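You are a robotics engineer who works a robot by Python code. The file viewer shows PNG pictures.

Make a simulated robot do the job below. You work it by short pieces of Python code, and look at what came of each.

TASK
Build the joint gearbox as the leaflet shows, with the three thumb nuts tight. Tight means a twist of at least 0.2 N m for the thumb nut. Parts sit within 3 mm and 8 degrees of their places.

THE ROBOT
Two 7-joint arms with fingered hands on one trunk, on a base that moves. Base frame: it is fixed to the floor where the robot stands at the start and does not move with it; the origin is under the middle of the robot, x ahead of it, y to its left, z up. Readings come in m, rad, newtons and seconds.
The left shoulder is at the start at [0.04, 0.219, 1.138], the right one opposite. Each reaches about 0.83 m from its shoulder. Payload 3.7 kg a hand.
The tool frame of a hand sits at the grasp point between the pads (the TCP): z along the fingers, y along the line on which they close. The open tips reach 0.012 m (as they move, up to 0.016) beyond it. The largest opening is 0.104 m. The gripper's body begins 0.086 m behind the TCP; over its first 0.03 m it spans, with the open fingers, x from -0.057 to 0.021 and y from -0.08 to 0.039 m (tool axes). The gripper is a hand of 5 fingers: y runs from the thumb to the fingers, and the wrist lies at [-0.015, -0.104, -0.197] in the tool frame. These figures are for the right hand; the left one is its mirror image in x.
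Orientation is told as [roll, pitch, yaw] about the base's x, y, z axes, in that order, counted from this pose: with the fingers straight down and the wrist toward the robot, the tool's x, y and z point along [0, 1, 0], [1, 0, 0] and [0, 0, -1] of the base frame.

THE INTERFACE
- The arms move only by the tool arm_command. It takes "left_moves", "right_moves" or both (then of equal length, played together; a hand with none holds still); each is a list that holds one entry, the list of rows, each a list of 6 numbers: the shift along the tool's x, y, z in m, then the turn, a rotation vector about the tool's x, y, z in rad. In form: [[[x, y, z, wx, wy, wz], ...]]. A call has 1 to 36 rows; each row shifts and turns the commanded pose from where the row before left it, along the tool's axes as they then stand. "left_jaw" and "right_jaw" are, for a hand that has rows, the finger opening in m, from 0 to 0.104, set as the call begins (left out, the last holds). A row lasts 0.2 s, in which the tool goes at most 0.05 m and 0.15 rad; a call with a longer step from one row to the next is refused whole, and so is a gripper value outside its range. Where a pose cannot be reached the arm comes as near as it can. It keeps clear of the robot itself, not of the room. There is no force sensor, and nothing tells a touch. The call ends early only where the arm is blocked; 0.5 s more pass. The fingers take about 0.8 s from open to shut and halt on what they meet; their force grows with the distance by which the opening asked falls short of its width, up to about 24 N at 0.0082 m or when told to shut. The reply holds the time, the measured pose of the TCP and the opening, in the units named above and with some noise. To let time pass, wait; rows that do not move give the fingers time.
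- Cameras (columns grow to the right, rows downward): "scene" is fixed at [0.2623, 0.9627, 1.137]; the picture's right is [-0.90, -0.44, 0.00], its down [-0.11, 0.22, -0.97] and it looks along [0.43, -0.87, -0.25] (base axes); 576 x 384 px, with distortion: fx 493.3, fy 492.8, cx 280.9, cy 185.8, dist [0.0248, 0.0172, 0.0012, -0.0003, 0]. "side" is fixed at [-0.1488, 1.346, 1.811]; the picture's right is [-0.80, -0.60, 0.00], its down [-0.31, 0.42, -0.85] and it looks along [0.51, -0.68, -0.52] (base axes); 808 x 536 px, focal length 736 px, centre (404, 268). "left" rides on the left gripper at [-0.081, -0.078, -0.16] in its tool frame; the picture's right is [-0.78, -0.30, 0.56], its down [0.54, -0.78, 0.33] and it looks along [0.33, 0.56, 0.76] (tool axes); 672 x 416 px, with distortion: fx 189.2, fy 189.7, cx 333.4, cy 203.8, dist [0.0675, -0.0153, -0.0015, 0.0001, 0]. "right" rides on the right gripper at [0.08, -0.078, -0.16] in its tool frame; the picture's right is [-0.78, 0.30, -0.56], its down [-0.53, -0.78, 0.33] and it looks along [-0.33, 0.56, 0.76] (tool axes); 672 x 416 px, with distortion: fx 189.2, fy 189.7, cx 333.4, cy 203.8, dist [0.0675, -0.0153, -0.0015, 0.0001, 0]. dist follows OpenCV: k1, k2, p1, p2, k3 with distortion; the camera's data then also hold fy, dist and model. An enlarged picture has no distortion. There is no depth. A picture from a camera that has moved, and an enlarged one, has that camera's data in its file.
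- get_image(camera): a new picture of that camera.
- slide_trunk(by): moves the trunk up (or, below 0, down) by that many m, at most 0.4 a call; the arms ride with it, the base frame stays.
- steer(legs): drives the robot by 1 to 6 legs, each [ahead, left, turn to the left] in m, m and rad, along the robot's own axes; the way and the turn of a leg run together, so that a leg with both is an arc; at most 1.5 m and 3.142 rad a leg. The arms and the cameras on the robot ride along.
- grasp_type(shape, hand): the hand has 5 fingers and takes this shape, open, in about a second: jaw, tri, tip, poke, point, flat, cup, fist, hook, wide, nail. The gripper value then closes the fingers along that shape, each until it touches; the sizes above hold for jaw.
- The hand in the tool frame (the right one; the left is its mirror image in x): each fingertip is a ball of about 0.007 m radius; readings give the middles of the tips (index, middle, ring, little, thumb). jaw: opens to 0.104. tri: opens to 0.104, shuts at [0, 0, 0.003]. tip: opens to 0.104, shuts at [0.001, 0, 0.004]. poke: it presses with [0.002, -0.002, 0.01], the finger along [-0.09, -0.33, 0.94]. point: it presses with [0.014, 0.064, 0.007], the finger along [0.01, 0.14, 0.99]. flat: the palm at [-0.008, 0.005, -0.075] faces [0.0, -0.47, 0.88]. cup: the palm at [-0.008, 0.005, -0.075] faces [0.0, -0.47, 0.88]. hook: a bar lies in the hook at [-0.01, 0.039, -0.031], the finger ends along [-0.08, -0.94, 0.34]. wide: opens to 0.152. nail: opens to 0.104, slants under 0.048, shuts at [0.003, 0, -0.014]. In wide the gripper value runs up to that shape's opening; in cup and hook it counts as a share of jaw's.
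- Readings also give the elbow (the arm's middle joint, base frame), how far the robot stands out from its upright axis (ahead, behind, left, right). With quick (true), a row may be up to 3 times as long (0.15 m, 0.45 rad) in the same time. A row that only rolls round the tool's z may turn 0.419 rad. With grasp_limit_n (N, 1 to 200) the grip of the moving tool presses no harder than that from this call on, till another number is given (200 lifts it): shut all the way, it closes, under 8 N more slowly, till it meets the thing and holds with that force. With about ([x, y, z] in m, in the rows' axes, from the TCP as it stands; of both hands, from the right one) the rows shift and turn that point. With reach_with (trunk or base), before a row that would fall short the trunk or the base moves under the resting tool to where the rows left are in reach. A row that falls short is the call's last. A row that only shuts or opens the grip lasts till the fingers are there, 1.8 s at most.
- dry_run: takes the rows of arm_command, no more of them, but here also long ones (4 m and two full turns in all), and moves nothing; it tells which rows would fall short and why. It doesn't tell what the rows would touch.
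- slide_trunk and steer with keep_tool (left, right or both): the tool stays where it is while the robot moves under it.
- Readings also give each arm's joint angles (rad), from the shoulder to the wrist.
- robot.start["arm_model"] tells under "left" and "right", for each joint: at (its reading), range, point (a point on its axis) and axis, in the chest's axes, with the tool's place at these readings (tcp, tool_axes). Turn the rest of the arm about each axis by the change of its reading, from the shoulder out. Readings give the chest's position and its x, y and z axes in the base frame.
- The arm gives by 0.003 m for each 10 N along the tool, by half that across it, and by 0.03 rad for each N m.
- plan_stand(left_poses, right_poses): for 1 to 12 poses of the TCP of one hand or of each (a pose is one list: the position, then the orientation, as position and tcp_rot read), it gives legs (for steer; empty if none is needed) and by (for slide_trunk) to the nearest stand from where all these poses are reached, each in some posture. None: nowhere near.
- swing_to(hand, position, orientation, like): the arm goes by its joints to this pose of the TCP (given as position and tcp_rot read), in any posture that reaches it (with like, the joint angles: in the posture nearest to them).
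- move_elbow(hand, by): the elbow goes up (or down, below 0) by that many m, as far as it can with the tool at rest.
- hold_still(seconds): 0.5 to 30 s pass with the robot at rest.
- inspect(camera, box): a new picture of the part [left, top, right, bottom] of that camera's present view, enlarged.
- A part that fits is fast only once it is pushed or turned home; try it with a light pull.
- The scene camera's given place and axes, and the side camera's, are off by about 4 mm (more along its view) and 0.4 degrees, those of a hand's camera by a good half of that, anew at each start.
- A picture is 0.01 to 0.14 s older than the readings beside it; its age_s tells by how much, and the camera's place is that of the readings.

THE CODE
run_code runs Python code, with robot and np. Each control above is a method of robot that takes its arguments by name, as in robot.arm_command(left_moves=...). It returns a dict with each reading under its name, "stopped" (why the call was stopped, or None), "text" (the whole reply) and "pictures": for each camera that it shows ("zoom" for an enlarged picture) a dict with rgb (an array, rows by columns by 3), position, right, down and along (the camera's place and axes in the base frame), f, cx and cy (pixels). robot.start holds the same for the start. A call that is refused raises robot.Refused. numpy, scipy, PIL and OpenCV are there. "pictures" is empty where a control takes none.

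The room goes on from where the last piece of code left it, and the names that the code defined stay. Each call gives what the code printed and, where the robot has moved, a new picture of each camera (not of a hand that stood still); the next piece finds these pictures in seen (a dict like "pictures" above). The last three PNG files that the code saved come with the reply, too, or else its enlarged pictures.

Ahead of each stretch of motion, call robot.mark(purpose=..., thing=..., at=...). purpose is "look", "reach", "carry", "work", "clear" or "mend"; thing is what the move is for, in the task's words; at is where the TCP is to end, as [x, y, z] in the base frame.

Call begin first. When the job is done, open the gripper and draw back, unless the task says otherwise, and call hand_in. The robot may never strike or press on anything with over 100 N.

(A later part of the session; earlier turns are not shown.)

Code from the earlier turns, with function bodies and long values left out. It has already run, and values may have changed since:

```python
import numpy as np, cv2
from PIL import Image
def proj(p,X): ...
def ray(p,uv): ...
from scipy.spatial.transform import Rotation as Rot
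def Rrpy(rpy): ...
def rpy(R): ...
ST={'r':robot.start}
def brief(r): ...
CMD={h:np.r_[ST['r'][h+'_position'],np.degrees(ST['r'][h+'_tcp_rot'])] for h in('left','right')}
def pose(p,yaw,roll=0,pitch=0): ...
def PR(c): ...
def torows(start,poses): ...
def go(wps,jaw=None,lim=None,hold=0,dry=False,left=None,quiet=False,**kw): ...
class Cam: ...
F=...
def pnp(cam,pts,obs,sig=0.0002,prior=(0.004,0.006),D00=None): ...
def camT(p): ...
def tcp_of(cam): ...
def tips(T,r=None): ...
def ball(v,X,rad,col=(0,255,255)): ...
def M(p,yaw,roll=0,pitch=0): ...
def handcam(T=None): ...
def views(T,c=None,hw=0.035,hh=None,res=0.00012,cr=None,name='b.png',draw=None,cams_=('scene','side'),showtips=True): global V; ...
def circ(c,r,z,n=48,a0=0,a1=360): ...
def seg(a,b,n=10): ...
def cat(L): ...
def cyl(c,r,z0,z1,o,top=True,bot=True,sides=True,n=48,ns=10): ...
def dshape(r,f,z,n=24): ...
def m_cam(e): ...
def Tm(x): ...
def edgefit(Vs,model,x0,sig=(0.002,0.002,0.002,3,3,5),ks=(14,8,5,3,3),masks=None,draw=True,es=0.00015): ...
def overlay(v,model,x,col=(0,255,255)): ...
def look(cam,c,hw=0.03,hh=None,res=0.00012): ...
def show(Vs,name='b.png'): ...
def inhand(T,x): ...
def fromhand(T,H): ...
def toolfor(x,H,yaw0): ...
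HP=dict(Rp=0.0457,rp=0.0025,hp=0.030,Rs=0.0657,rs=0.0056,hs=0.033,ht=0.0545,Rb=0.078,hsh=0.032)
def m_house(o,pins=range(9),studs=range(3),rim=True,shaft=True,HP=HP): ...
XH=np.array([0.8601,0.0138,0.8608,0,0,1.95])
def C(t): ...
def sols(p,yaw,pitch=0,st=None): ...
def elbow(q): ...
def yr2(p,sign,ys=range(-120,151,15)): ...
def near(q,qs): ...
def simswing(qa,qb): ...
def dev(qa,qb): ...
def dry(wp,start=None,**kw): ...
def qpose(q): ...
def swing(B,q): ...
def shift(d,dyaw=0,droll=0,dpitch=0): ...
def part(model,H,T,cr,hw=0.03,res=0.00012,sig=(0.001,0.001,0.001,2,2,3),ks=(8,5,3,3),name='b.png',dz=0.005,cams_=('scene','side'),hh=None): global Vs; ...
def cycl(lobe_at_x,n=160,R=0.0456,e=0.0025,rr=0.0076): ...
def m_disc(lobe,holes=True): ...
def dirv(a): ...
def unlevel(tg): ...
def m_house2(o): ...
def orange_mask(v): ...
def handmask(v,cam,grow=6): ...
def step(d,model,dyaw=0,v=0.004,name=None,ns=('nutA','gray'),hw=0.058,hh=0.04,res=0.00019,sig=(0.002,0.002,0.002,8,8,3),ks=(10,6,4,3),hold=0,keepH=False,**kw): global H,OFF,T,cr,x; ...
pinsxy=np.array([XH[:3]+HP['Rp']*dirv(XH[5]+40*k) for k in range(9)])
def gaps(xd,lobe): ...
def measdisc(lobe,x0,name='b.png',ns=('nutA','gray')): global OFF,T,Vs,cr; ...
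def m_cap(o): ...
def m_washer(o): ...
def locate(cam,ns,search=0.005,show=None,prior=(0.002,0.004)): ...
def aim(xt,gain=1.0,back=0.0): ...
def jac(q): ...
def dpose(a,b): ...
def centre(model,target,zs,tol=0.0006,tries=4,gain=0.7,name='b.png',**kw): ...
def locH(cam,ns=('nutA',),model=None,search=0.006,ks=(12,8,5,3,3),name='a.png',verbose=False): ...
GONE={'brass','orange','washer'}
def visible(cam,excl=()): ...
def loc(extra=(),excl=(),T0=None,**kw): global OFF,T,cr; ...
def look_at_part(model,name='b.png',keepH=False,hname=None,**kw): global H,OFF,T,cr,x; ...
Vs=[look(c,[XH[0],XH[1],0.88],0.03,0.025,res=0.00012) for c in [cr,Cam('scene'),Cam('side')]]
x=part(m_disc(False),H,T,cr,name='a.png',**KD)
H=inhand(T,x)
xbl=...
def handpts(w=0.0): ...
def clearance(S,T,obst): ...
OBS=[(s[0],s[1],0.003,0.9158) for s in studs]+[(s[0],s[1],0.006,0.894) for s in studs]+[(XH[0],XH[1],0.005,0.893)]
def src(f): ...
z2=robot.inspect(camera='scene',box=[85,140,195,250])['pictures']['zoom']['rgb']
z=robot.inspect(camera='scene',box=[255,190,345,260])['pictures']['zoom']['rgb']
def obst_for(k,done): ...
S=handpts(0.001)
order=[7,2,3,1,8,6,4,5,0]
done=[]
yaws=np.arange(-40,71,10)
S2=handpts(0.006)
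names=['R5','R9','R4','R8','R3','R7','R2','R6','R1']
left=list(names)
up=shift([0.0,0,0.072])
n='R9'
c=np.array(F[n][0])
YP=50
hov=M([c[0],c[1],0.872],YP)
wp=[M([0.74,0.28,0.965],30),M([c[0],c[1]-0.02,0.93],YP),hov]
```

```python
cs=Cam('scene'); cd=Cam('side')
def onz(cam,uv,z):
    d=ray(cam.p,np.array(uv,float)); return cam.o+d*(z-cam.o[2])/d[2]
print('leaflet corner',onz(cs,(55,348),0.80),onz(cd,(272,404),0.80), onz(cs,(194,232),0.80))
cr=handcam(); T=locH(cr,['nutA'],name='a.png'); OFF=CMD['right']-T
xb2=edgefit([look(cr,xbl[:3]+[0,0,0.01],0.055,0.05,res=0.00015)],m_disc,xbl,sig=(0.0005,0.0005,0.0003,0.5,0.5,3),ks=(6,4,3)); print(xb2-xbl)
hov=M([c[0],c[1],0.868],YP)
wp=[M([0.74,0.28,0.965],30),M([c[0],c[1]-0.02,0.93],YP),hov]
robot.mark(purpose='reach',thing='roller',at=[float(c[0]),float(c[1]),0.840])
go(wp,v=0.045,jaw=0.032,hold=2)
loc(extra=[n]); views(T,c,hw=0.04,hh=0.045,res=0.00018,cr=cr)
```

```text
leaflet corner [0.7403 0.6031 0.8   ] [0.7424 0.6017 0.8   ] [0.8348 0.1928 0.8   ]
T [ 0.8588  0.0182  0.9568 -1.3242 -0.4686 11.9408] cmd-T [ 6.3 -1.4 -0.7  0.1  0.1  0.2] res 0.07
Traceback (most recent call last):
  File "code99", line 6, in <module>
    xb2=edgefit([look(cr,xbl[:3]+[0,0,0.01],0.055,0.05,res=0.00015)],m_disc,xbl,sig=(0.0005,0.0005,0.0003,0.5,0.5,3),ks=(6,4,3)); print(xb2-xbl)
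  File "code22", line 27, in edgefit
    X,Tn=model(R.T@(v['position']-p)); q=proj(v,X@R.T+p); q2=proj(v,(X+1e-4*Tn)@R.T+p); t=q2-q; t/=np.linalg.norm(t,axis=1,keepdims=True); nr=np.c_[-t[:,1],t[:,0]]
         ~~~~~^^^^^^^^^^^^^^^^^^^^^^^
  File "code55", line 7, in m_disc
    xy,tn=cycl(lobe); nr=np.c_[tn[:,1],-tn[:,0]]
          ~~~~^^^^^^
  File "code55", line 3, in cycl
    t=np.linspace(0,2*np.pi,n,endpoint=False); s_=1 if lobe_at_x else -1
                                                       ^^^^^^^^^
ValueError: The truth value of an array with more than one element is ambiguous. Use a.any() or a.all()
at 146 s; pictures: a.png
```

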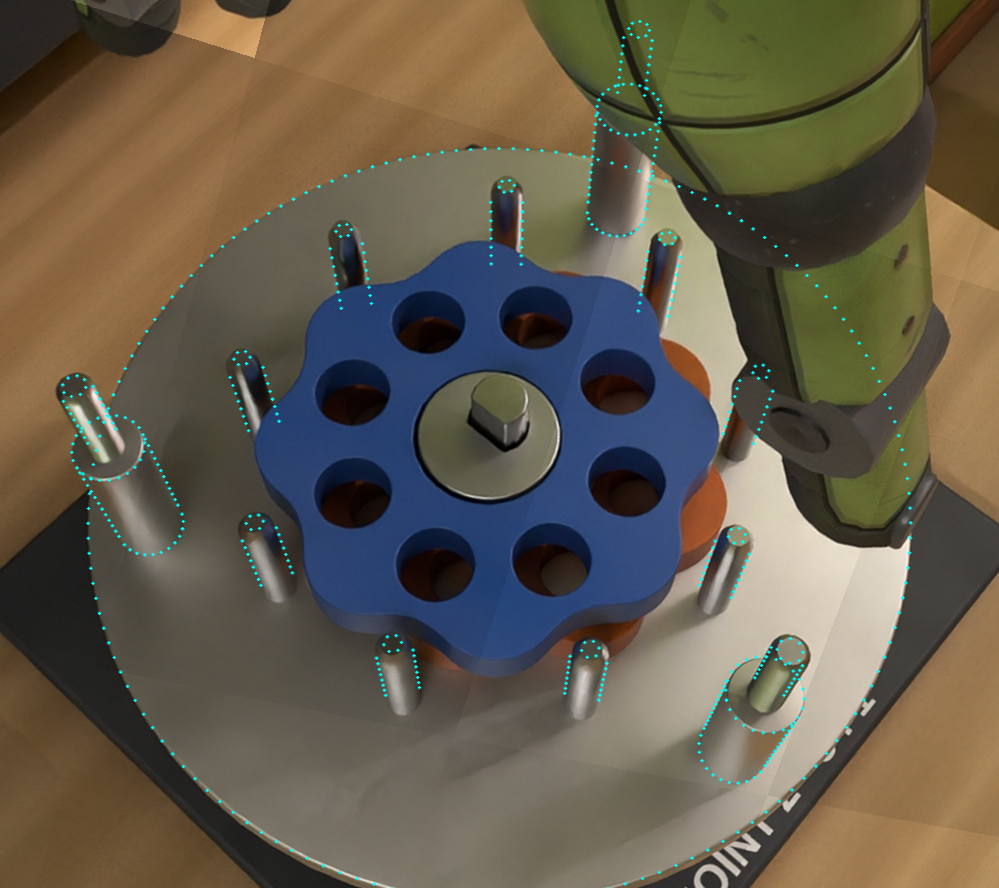

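```python
X_,_=m_house(np.array([-0.1,0.07,0.2])); print(np.unique(np.round(X_[:22,2],4)), m_house.__code__.co_filename, m_house.__code__.co_firstlineno)
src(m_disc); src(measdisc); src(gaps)
hov=M([c[0],c[1],0.868],YP)
wp=[M([0.74,0.28,0.965],30),M([c[0],c[1]-0.02,0.93],YP),hov]
robot.mark(purpose='reach',thing='roller',at=[float(c[0]),float(c[1]),0.840])
go(wp,v=0.045,jaw=0.032,hold=2)
loc(extra=[n]); views(T,c,hw=0.04,hh=0.045,res=0.00018,cr=cr)
```

```text
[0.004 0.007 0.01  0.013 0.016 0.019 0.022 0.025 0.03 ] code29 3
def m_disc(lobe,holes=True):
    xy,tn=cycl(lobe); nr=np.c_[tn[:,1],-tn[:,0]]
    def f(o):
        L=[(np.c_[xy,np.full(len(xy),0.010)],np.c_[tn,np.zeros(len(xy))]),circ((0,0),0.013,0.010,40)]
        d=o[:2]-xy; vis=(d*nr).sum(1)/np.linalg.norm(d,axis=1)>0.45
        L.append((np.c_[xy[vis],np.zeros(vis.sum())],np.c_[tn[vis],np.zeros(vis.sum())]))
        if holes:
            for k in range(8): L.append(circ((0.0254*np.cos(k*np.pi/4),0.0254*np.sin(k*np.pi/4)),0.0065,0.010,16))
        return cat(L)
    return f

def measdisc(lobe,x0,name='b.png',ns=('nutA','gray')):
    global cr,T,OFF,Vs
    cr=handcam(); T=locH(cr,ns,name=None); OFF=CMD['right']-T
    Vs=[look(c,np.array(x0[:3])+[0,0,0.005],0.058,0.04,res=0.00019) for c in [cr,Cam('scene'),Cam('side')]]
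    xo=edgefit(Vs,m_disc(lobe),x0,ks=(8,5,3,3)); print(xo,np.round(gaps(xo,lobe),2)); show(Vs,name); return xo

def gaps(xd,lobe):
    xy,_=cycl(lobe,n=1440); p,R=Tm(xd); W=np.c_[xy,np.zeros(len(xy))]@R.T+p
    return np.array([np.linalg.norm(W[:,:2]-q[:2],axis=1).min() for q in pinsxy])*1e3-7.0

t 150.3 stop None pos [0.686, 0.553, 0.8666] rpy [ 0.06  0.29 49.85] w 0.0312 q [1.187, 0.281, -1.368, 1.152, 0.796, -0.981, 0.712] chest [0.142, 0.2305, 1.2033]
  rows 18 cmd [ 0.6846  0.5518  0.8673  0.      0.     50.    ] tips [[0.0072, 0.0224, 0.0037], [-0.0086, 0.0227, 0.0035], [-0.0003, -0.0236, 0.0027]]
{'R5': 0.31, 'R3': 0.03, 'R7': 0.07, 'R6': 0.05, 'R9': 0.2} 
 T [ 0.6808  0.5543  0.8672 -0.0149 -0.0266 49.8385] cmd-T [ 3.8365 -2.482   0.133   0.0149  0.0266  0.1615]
at 150 s; pictures: scene, right, side, b.png
```

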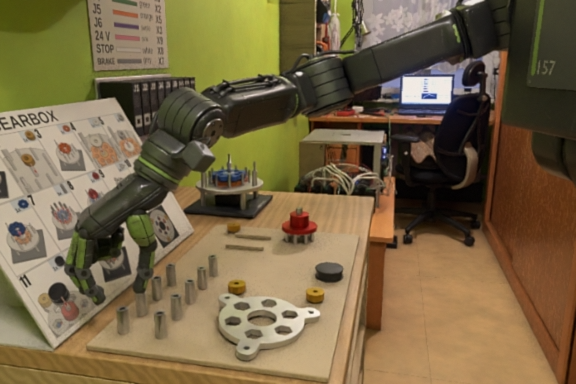

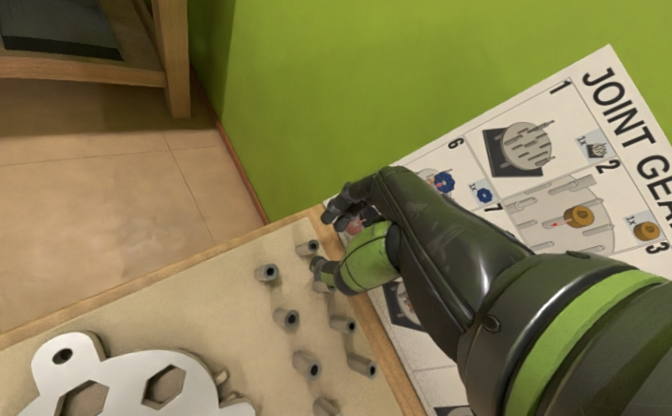

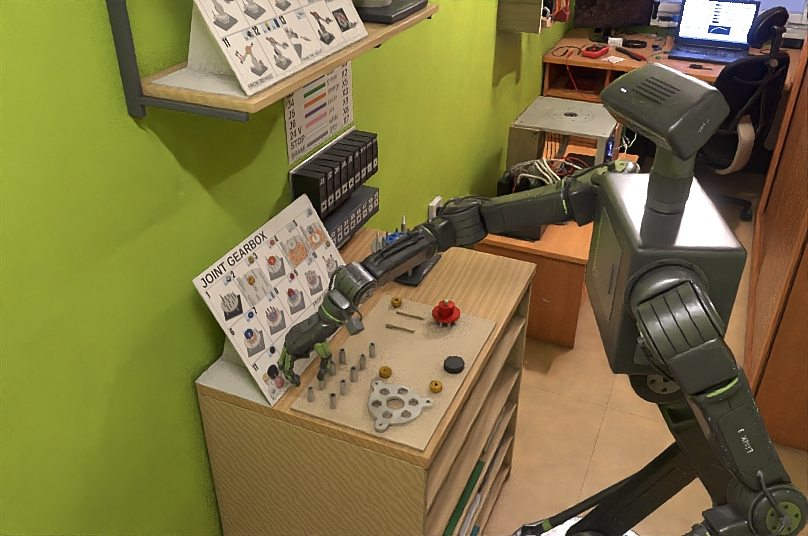

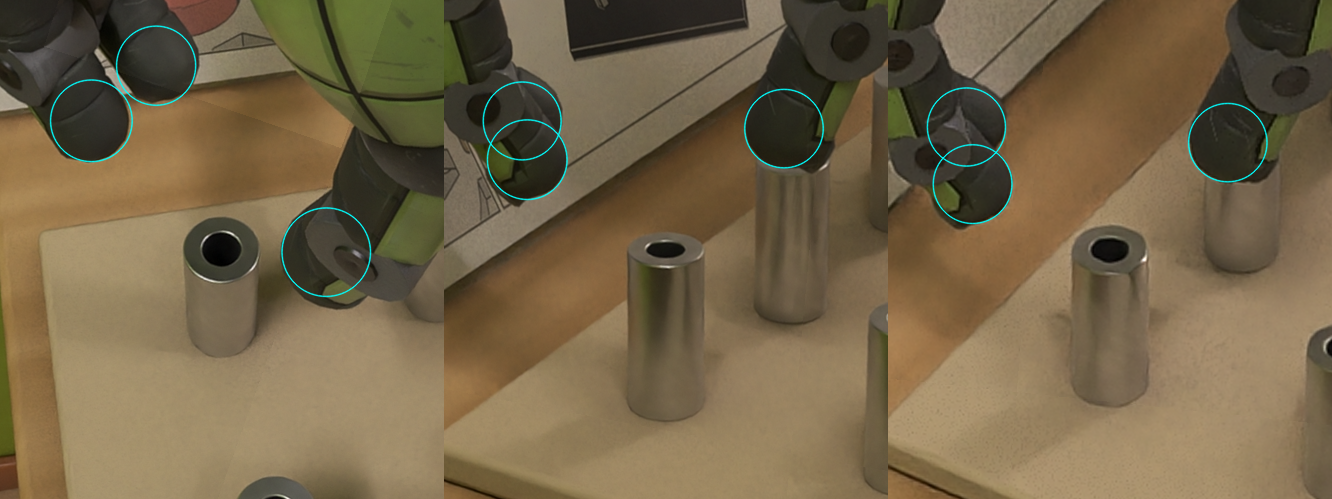

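```python
def m_roller(o): return cat(cyl((0,0),0.007,0,0.032,o,n=32,ns=16)+[circ((0,0),0.0035,0.032,16)])
GO=np.array([-0.0006,0.0007,0]); ZG=0.8398
def griptarget(n):
    p,R=PR(T); c=np.array(F[n][0],float); t=c-R@GO; t[2]=ZG; return t
def down_to(n,show_=True):
    t=griptarget(n); d=t-T[:3]
    go([shift(d*[1,1,0.45],0,-0.7*T[3],-0.7*T[4]),shift(d,0,-0.7*T[3],-0.7*T[4])],v=0.014,blend=0.008,hold=1,quiet=True)
    loc(extra=[n]); p,R=PR(T); e=R.T@(griptarget(n)-p); print(' roller off in tool axes, mm',e*1e3)
    if show_: views(T,np.array(F[n][0])-[0,0,0.008],hw=0.035,hh=0.035,res=0.00016,cr=cr)
    return e
e=down_to(n)
```

```text
{'R5': 0.14, 'R3': 0.01, 'R7': 0.17, 'R6': 0.06, 'R9': 0.2} 
 T [ 0.6774  0.5516  0.8391 -0.05    0.0725 49.8799] cmd-T [ 3.7345 -1.0004  0.8004  0.0605 -0.0539  0.1201]
 roller off in tool axes, mm [ 1.0316  1.066  -0.6696]
at 152 s; pictures: scene, right, side, b.png
```

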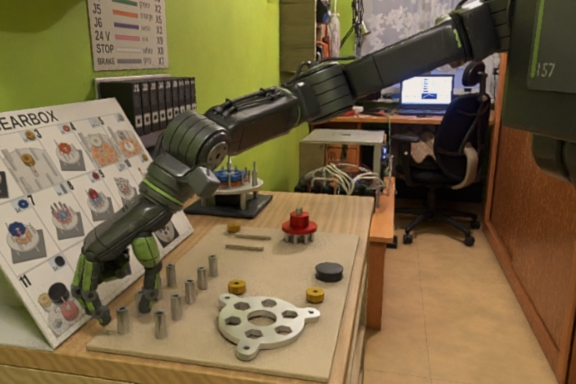

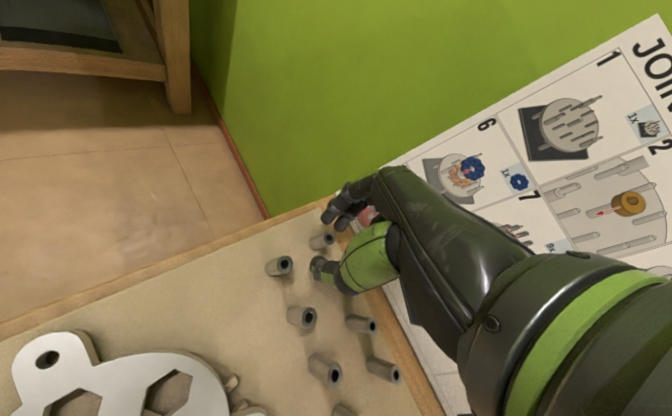

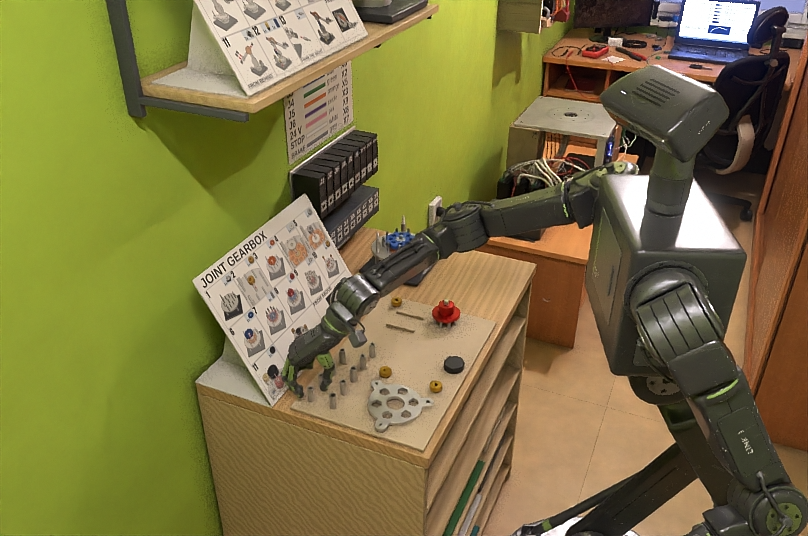

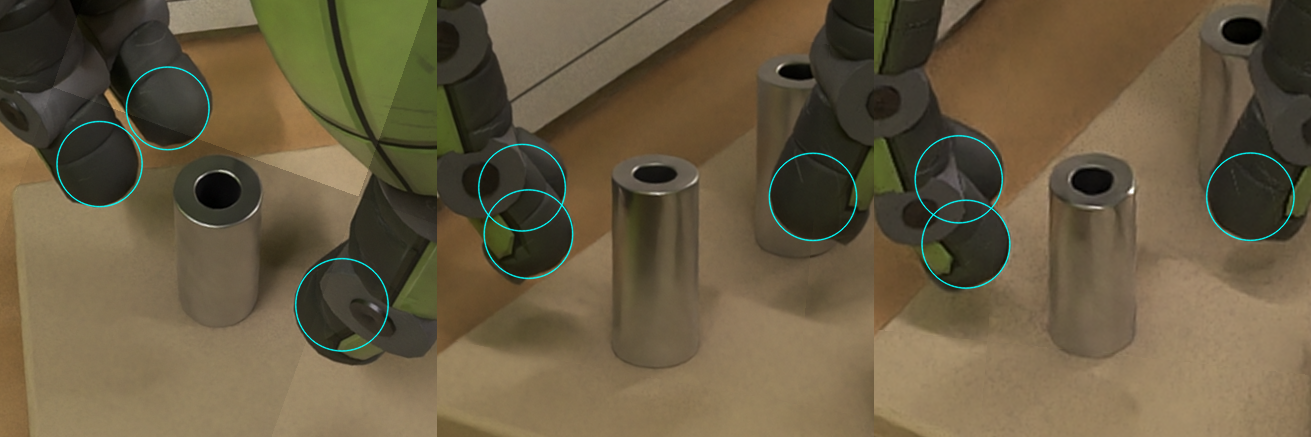

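```python
def close_on(n,e,lim=6):
    global H,x,cr
    p,R=PR(T); d=R@e; d[2]=0
    if np.linalg.norm(d)>0.0009: go([shift(d*0.7)],jaw=0.022,quiet=True)
    r=go([],hold=1,jaw=0.0,lim=lim,quiet=True); print(' width',r['right_gripper_width'],np.array(r['right_fingertips'])[[0,1,4]].tolist())
    GONE.add(n); loc(); c=np.array(F[n][0]); x0=np.r_[c[0],c[1],0.810,0,0,0]
    H=inhand(T,x0); x=part(m_roller,H,T,cr,hw=0.022,hh=0.028,res=0.00012,dz=0.018,sig=(0.0008,0.0008,0.0003,3,3,0.01)); H=inhand(T,x); print(' H',H[0]*1e3,H[1][:,2])
close_on(n,e)
```

```text
width 0.0048 [[0.0085, 0.0087, 0.0054], [-0.0087, 0.011, 0.0039], [0.0, -0.0111, 0.0027]]
{'R5': 0.03, 'R3': 0.05, 'R7': 0.14, 'R6': 0.12} 
 T [ 0.6759  0.552   0.84   -0.0081  0.019  49.8722] cmd-T [ 5.1836 -0.3895 -0.1013  0.0186 -0.0004  0.1278]
part [ 0.678   0.5523  0.8103  0.2626 -0.8372 -0.    ] moved in hand [-0.2853 -0.9066  0.343   0.2626 -0.8372 -0.    ]
 H [-1.3664  1.5538 29.691 ] [ 0.0081 -0.0133 -0.9999]
at 154 s; pictures: scene, right, side, b.png
```

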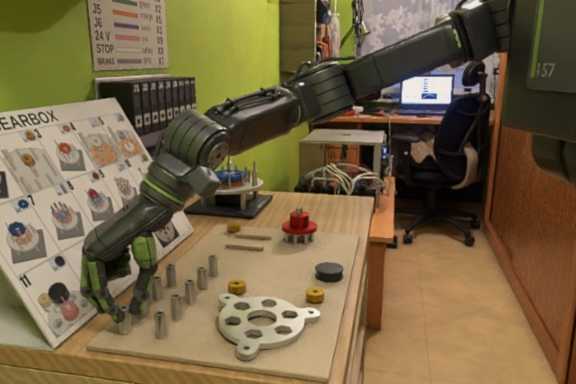

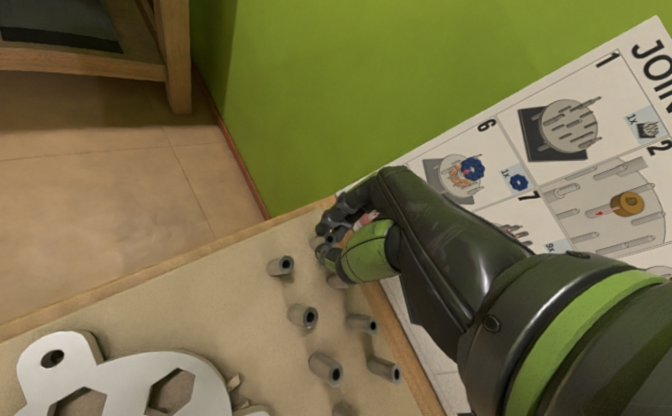

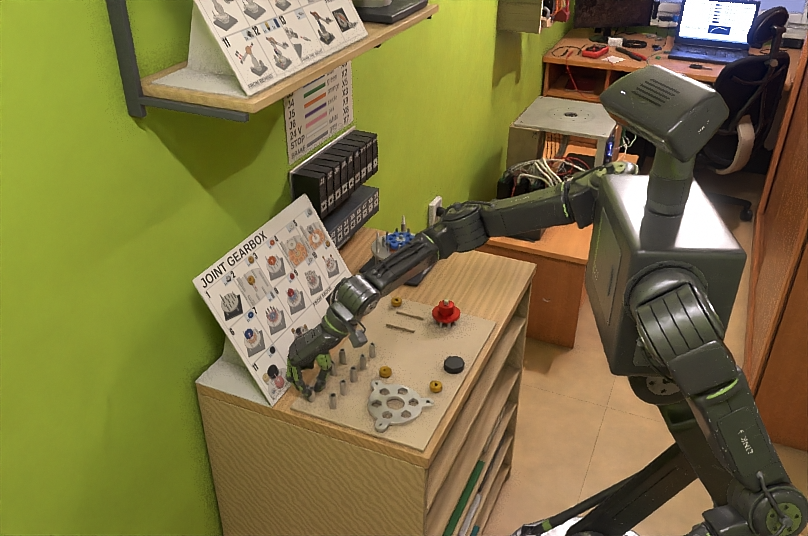

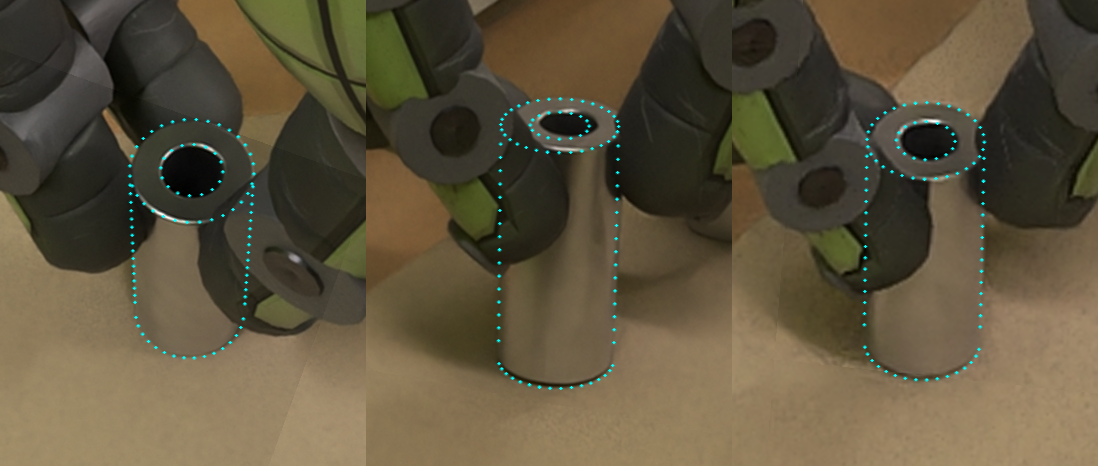

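```python
PY={7:40,2:-35,3:10,1:20,8:-15,6:55,4:-20,5:25,0:10}
OFFH=np.array([0.0058,-0.0018,-0.001,0,0,0])
def pintarget(k,z,bias=0.0002):
    q=np.array(pinsxy[k][:2]); u=(q-XH[:2])/np.linalg.norm(q-XH[:2]); return np.r_[q+bias*u,z]
def toolat(p,yaw,level=1.0):
    "tool pose with this yaw that has the held part upright with its origin at p"
    R=Rrpy(np.radians([0,0,yaw])); a=R@H[1][:,2]; w=np.cross(a,[0,0,1]); R=Rot.from_rotvec(w*level).as_matrix()@R
    return np.r_[np.array(p)-R@H[0],np.degrees(rpy(R))]
KR=dict(hw=0.025,hh=0.032,res=0.00013,dz=0.012,sig=(0.0012,0.0012,0.0005,2,2,0.01),ks=(8,5,3,3))
def carry_roller(k,zb=0.8975):
    global OFF
    p0=CMD['right'].copy(); OFF=OFFH.copy(); hv=C(toolat(pintarget(k,zb),PY[k]))
    a=p0+[0,0,0.075,0,0,0]; b=hv+[0,0,0.04,0,0,0]; mid=(a+b)/2+[-0.015,0,0.03,0,0,0]
    robot.mark(purpose='carry',thing='roller',at=[float(v) for v in toolat(pintarget(k,0.870),PY[k])[:3]])
    go([(a,0.03),mid,b,(hv,0.02)],v=0.047,blend=[0.04,0.1,0.025],hold=2,quiet=True)
def see_roller(k,name='b.png',hname='a.png'):
    look_at_part(m_roller,name=None,hname=hname,**KR)
    for v in Vs:
        for q in proj(v,np.vstack([circ(pinsxy[k],0.003,0.887,16)[0],[[*pinsxy[k][:2],0.8905]]])): cv2.circle(v['rgb'],(int(q[0]),int(q[1])),1,(255,0,255),-1)
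    show(Vs,name); e=pintarget(k,0)[:2]-x[:2]; print(' to go mm',e*1e3,'bottom z',round(x[2],4),'H',H[0]*1e3); return e
k=7; carry_roller(k); e=see_roller(k)
```

```text
T [ 0.8666 -0.0315  0.9278  0.4188  0.5042 39.9264] cmd-T [ 7.2 -1.2 -1.6  0.   0.3  0.1] res 0.1
part [ 0.8675 -0.0323  0.8993 -1.702   0.0647 -9.9469] moved in hand [-0.8161 -0.7072  1.1469 -1.8688  0.2628 -0.    ]
 to go mm [2.114  1.2796] bottom z 0.8993 H [-1.3766  0.464  28.5535]
at 159 s; pictures: scene, right, side, a.png, b.png
```

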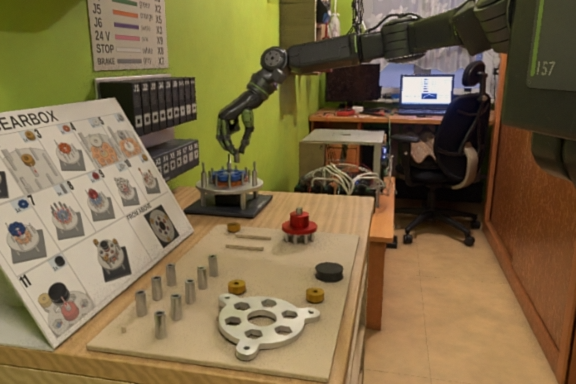

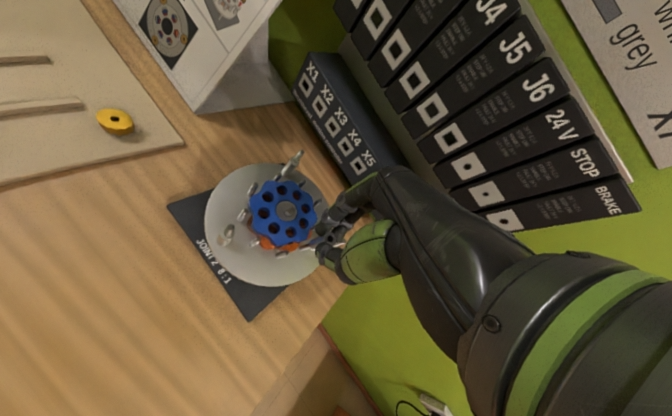

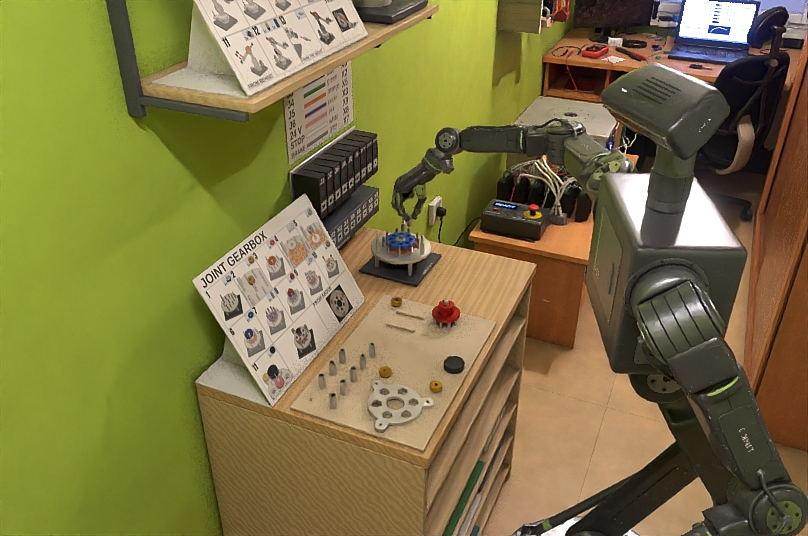

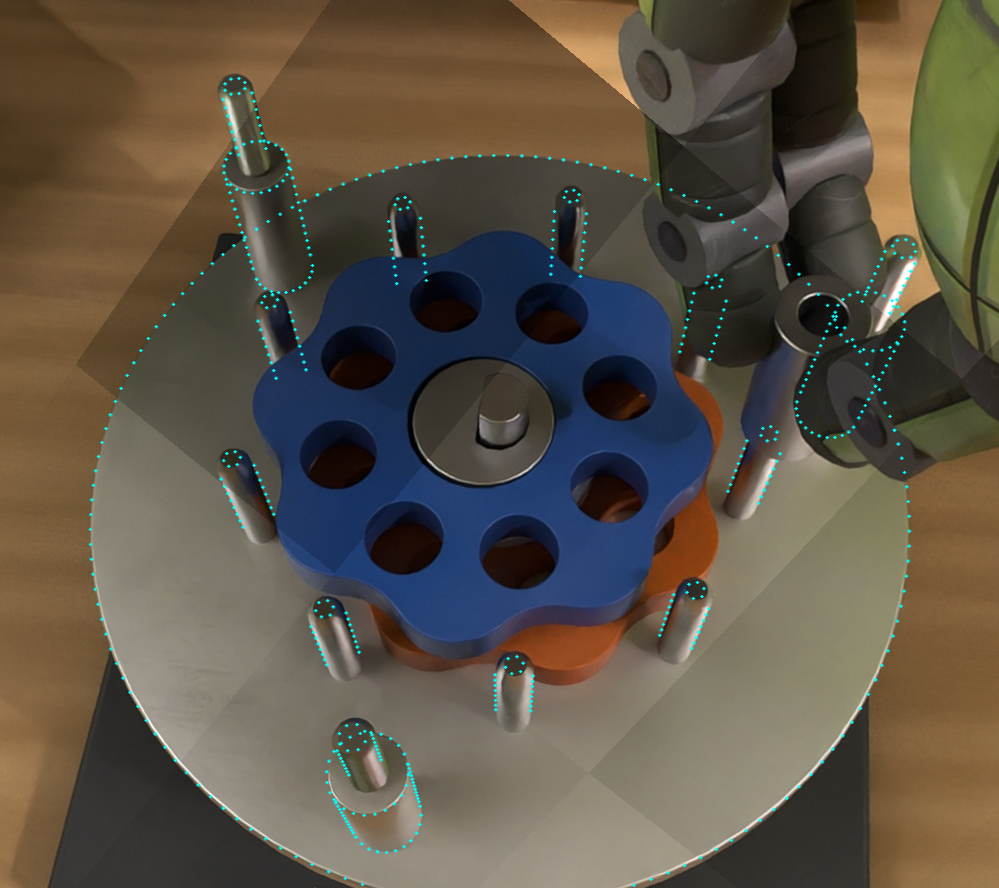

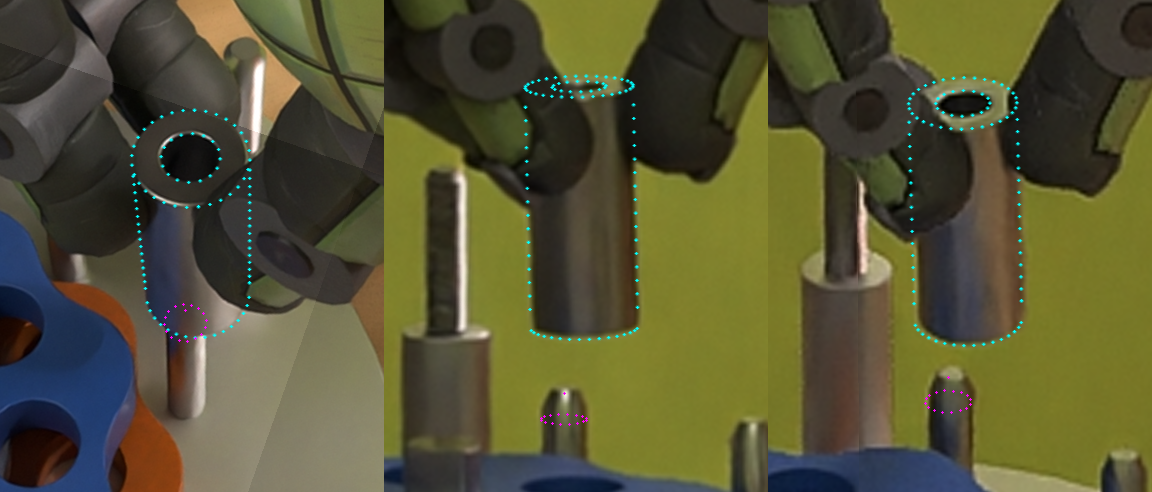

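```python
def onto(k,zb,gain=0.85,level=0.6):
    tg=toolat(pintarget(k,zb),PY[k],level=1.0); 
    # keep part of the present lean, so that only small turns are made
    t2=tg.copy(); t2[3:]=T[3:]+(tg[3:]-T[3:])*level; p,R=PR(t2); t2[:3]=pintarget(k,zb)-R@H[0]
    e=pintarget(k,0)[:2]-x[:2]; d=t2-T; d[:2]-=(1-gain)*e; return d
d=onto(k,0.8890); print(d*[1e3,1e3,1e3,1,1,1])
a=CMD['right']+d; b=a.copy(); b[2]+=0.005
go([b,a],v=0.006,blend=0.003,hold=1,quiet=True); e=see_roller(k,hname=None)
```

```text
[  1.6897   0.5889 -10.2617   0.6283  -0.8058   0.0377]
T [ 0.8688 -0.0308  0.916   0.8467 -0.2086 39.9161] cmd-T [ 6.7 -1.3 -0.   0.2  0.2  0.1] res 0.12
part [ 0.8699 -0.0314  0.8874 -0.443  -1.379  -9.9583] moved in hand [ 0.1008 -0.2741  0.0335  0.4381 -1.3115  0.    ]
 to go mm [-0.3579  0.4079] bottom z 0.8874 H [-1.6509  0.3656 28.5156]
at 160 s; pictures: scene, right, side, b.png
```

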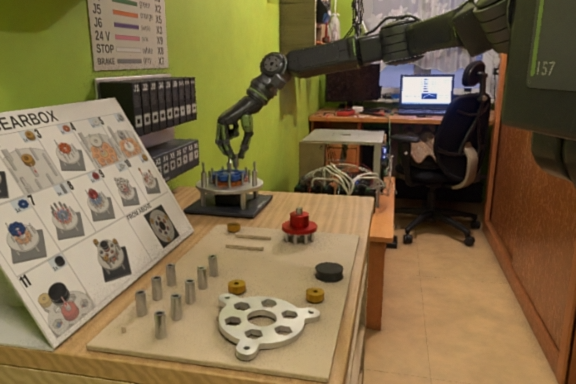

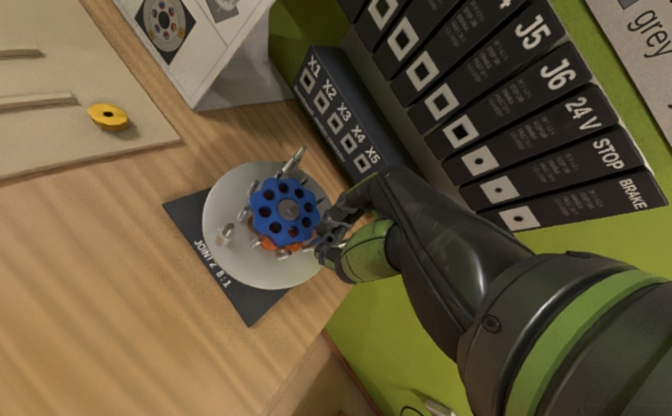

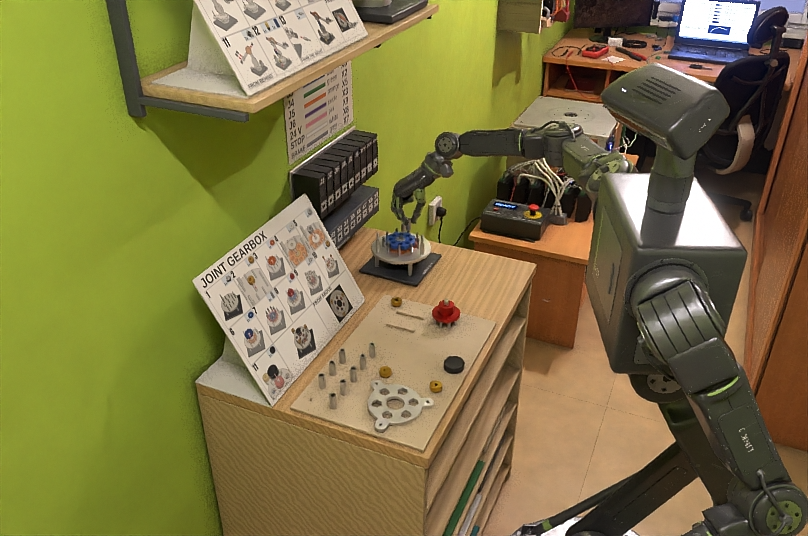

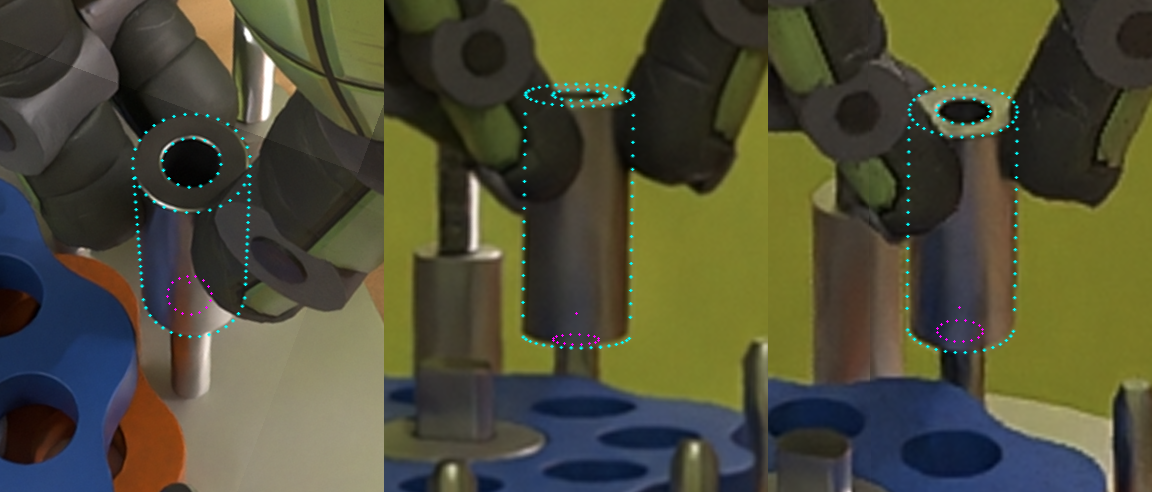

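```python
def m_hr(done):
    def f(o):
        X,Tn=m_house0(o,pins=[j for j in range(9) if j not in done]); L=[(X,Tn)]
        for j in done:
            a=np.radians(40*j); c=(HP['Rp']*np.cos(a),HP['Rp']*np.sin(a)); L.append(circ(c,0.007,0.0314,12))
        return cat(L)
    return f
if 'm_house0' not in globals(): m_house0=m_house
DONE=[]; SEAT={}
def seated(k,name='b.png'):
    global cr,T,OFF,Vs
    cr=handcam(); T=locH(cr,[n for n in visible(cr) if n in('nutA','hubtop')],name=None); OFF=CMD['right']-T
    x0=np.r_[pinsxy[k][:2],0.8603,0,0,0]; Vs=[look(c,x0[:3]+[0,0,0.022],0.028,0.028,res=0.00014) for c in [cr,Cam('scene'),Cam('side')]]
    mt=lambda o:cat([circ((0,0),0.007,0.032,32),circ((0,0),0.0035,0.032,16)])
    xs=edgefit(Vs,mt,x0,sig=(0.0003,0.0003,0.001,0.3,0.3,0.01),ks=(6,4,3)); show(Vs,name); SEAT[k]=xs; print(' roller',k,'top z',round(xs[2]+0.032,4),'off',(xs[:2]-x0[:2])*1e3); return xs
def release(k,jaw=0.016):
    global m_house
    robot.mark(purpose='clear',thing='roller',at=[float(v) for v in T[:3]+[0,0,0.04]])
    go([],hold=1,jaw=jaw,quiet=True); DONE.append(k); m_house=m_hr(list(DONE))
go([shift([e[0]*0.5,e[1]*0.5,0.9-T[2]])],v=0.008,quiet=True)
release(k); seated(k)
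```

```text
T [ 0.8704 -0.0315  0.9003  0.8175 -0.2411 39.8998] cmd-T [ 4.9 -0.4 -0.3  0.3  0.2  0.1] res 0.13
 roller 7 top z 0.8921 off [ 0.1401 -0.2433]
at 162 s; pictures: scene, right, side, b.png
```

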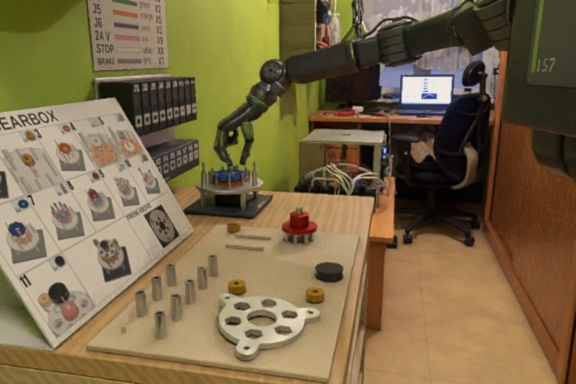

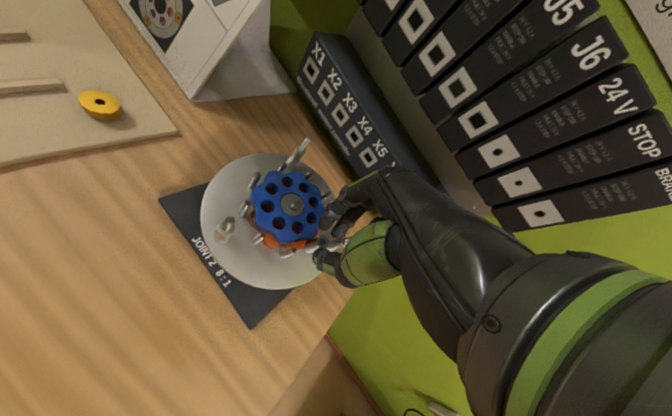

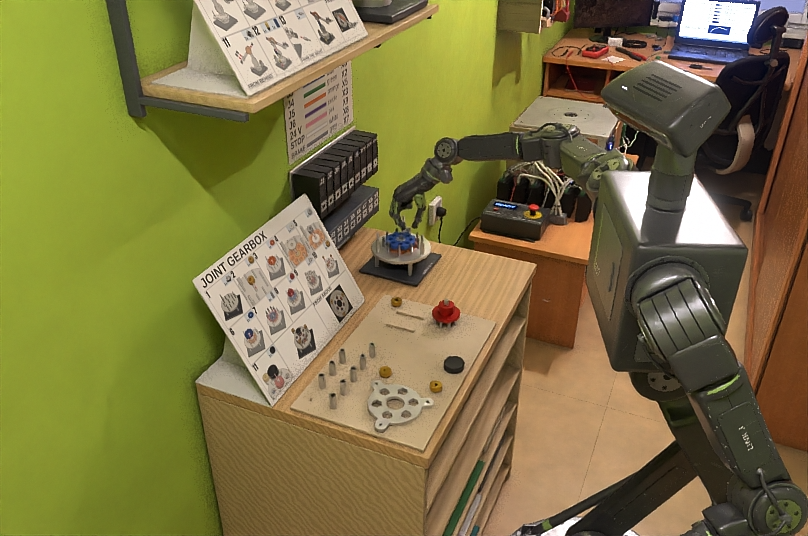

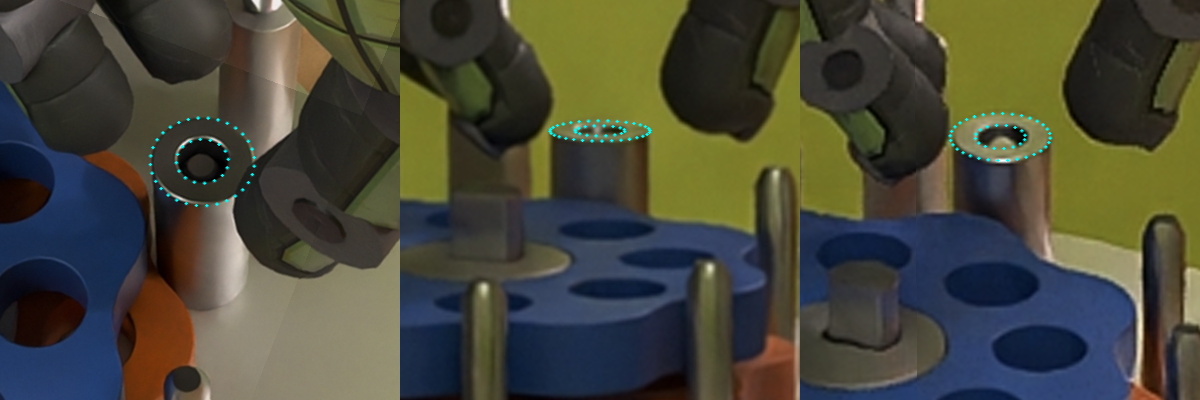

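```python
OFFR=np.array([0.0040,-0.0012,0.0002,0,0,0]); JO=0.018
def fetch(n,yp):
    global OFF
    c=np.array(F[n][0]); a=shift([0,0,0.066]); OFF=OFFR.copy(); hv=M([c[0]-0.0009,c[1],0.863],yp); b=hv+[0,0,0.05,0,0,0]; mid=(a+b)/2+[-0.015,0,0.025,0,0,0]
    robot.mark(purpose='reach',thing='roller',at=[float(c[0]),float(c[1]),ZG])
    r=go([(a,0.03),mid,b,(hv,0.025)],v=0.047,blend=[0.02,0.1,0.035],jaw=JO,hold=2,quiet=True); assert not r['stopped']
    loc(extra=[n]); err=np.linalg.norm((griptarget(n)-T[:3])[:2]); assert err<0.006,err
    e=down_to(n,show_=False); assert np.linalg.norm(e[:2])<0.003 and abs(e[2])<0.002,e
    p,R=PR(T); d=R@e; d[2]=0
    if np.linalg.norm(d)>0.0013: go([shift(d*0.7)],quiet=True)
    close_on(n,np.zeros(3)); w=ST['r']['right_gripper_width']; assert 0.002<w<0.009,w
    tilt=np.degrees(np.arccos(-H[1][2,2])); print(' tilt in hand',round(tilt,1)); assert tilt<5
    show(Vs,'c.png')
brief(ST['r'])
n='R5'; k=2
fetch(n,55); carry_roller(k); e=see_roller(k)
```

```text
t 162.1 stop None pos [0.8753, -0.0336, 0.9004] rpy [ 0.86  0.11 39.88] w 0.0157 q [0.927, 1.393, -1.157, 1.018, 2.026, -0.794, -0.714] chest [0.141, 0.2264, 1.2073]
{'R3': 0.2, 'R2': 0.14, 'R6': 0.06, 'R5': 0.04} 
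 T [ 0.6274  0.5435  0.8651 -0.0024 -0.061  54.6132] cmd-T [ 5.4915 -2.8264 -1.9294  0.0024  0.061   0.3868]
{'R3': 0.13, 'R2': 0.07, 'R6': 0.03, 'R5': 0.1} 
 T [ 0.6301  0.5389  0.8379 -0.0841  0.1125 55.0356] cmd-T [ 4.2526 -0.0737 -0.0721  0.0858 -0.0698 -0.0356]
 roller off in tool axes, mm [ 2.5849  1.5378 -1.8642]
Traceback (most recent call last):
  File "code106", line 16, in <module>
    fetch(n,55); carry_roller(k); e=see_roller(k)
    ~~~~~^^^^^^
  File "code106", line 8, in fetch
    e=down_to(n,show_=False); assert np.linalg.norm(e[:2])<0.003 and abs(e[2])<0.002,e
                                     ^^^^^^^^^^^^^^^^^^^^^^^^^^^^^^^^^^^^^^^^^^^^^^^
AssertionError: [ 0.0026  0.0015 -0.0019]
at 169 s; pictures: scene, right, side, 2155_zoom.png, 2156_zoom.png, 2157_zoom.png
```

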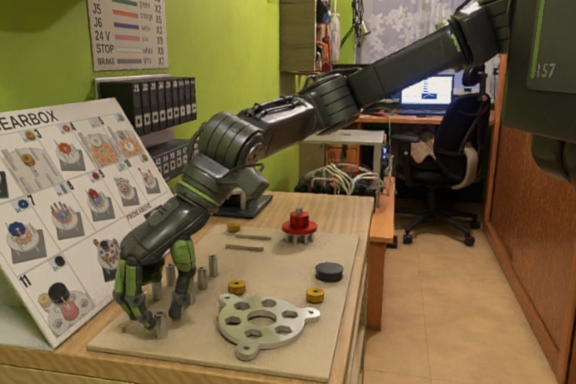

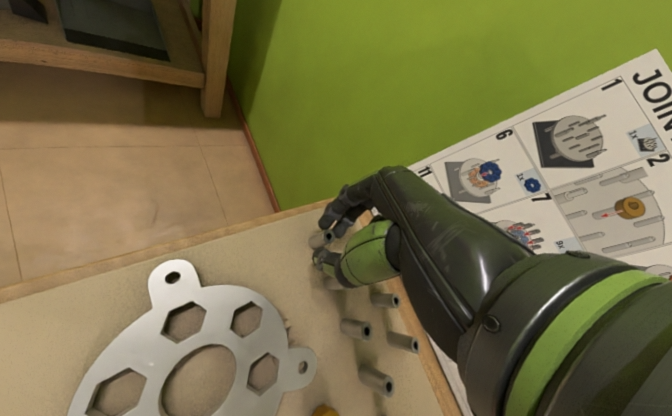

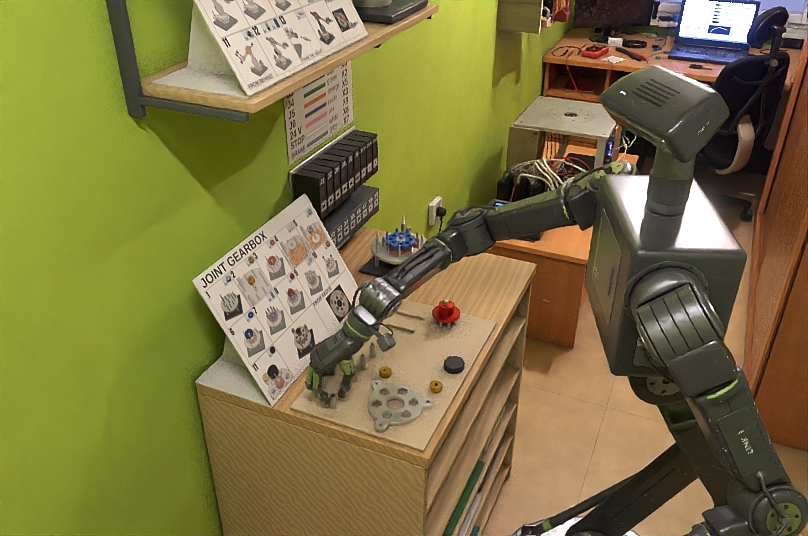

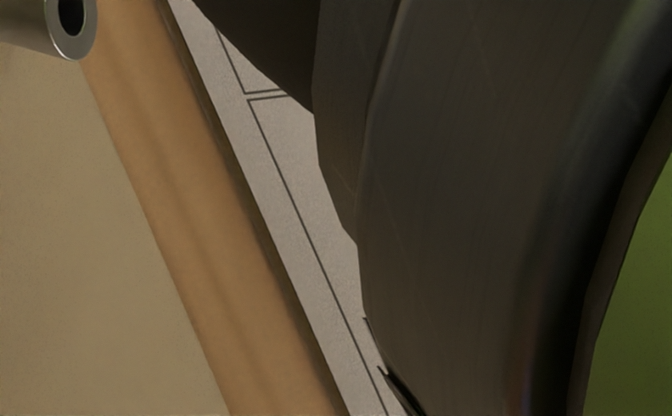

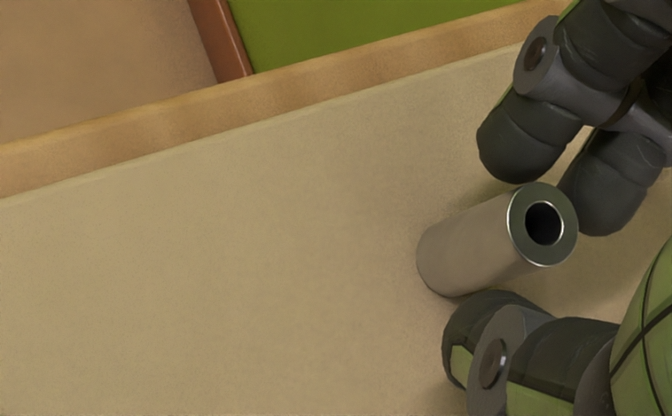

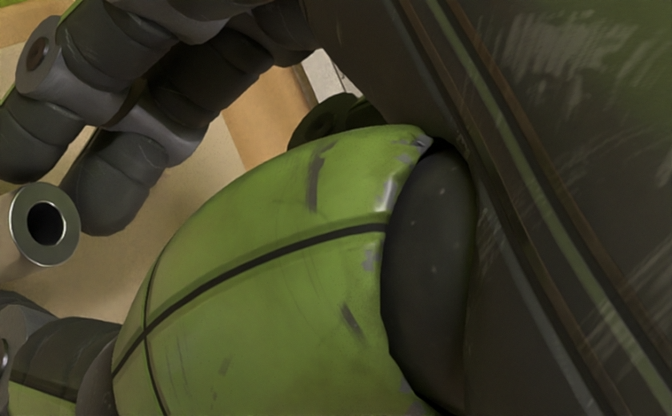

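```python
F['cv1']=(np.array([0.5935,0.4491,0.8269]),[0.0035]); F['cv2']=(np.array([0.4828,0.4232,0.819]),[0.0035]); F['cv3']=(np.array([0.5155,0.5322,0.8205]),[0.0035])
cr=handcam(); print(visible(cr))
loc(extra=['R5','cv1','cv3','R7'],show='a.png')
p,R=PR(T); e=R.T@(griptarget('R5')-p); print(e*1e3)
views(T,np.array(F[n][0])-[0,0,0.008],hw=0.035,hh=0.035,res=0.00016,cr=cr)
```

```text
['cv3', 'cv1', 'R3', 'R2', 'R6']
{'cv3': 0.16, 'cv1': 0.26, 'R3': 0.15, 'R2': 0.08, 'R6': 0.07, 'R5': 0.33, 'R7': 0.12} 
 T [ 0.6299  0.5391  0.8383 -0.0568  0.0411 54.9941] cmd-T [ 4.4738 -0.2581 -0.4407  0.0585  0.0016  0.0059]
[ 2.3008  1.5147 -1.4921]
at 169 s; pictures: a.png, b.png
```

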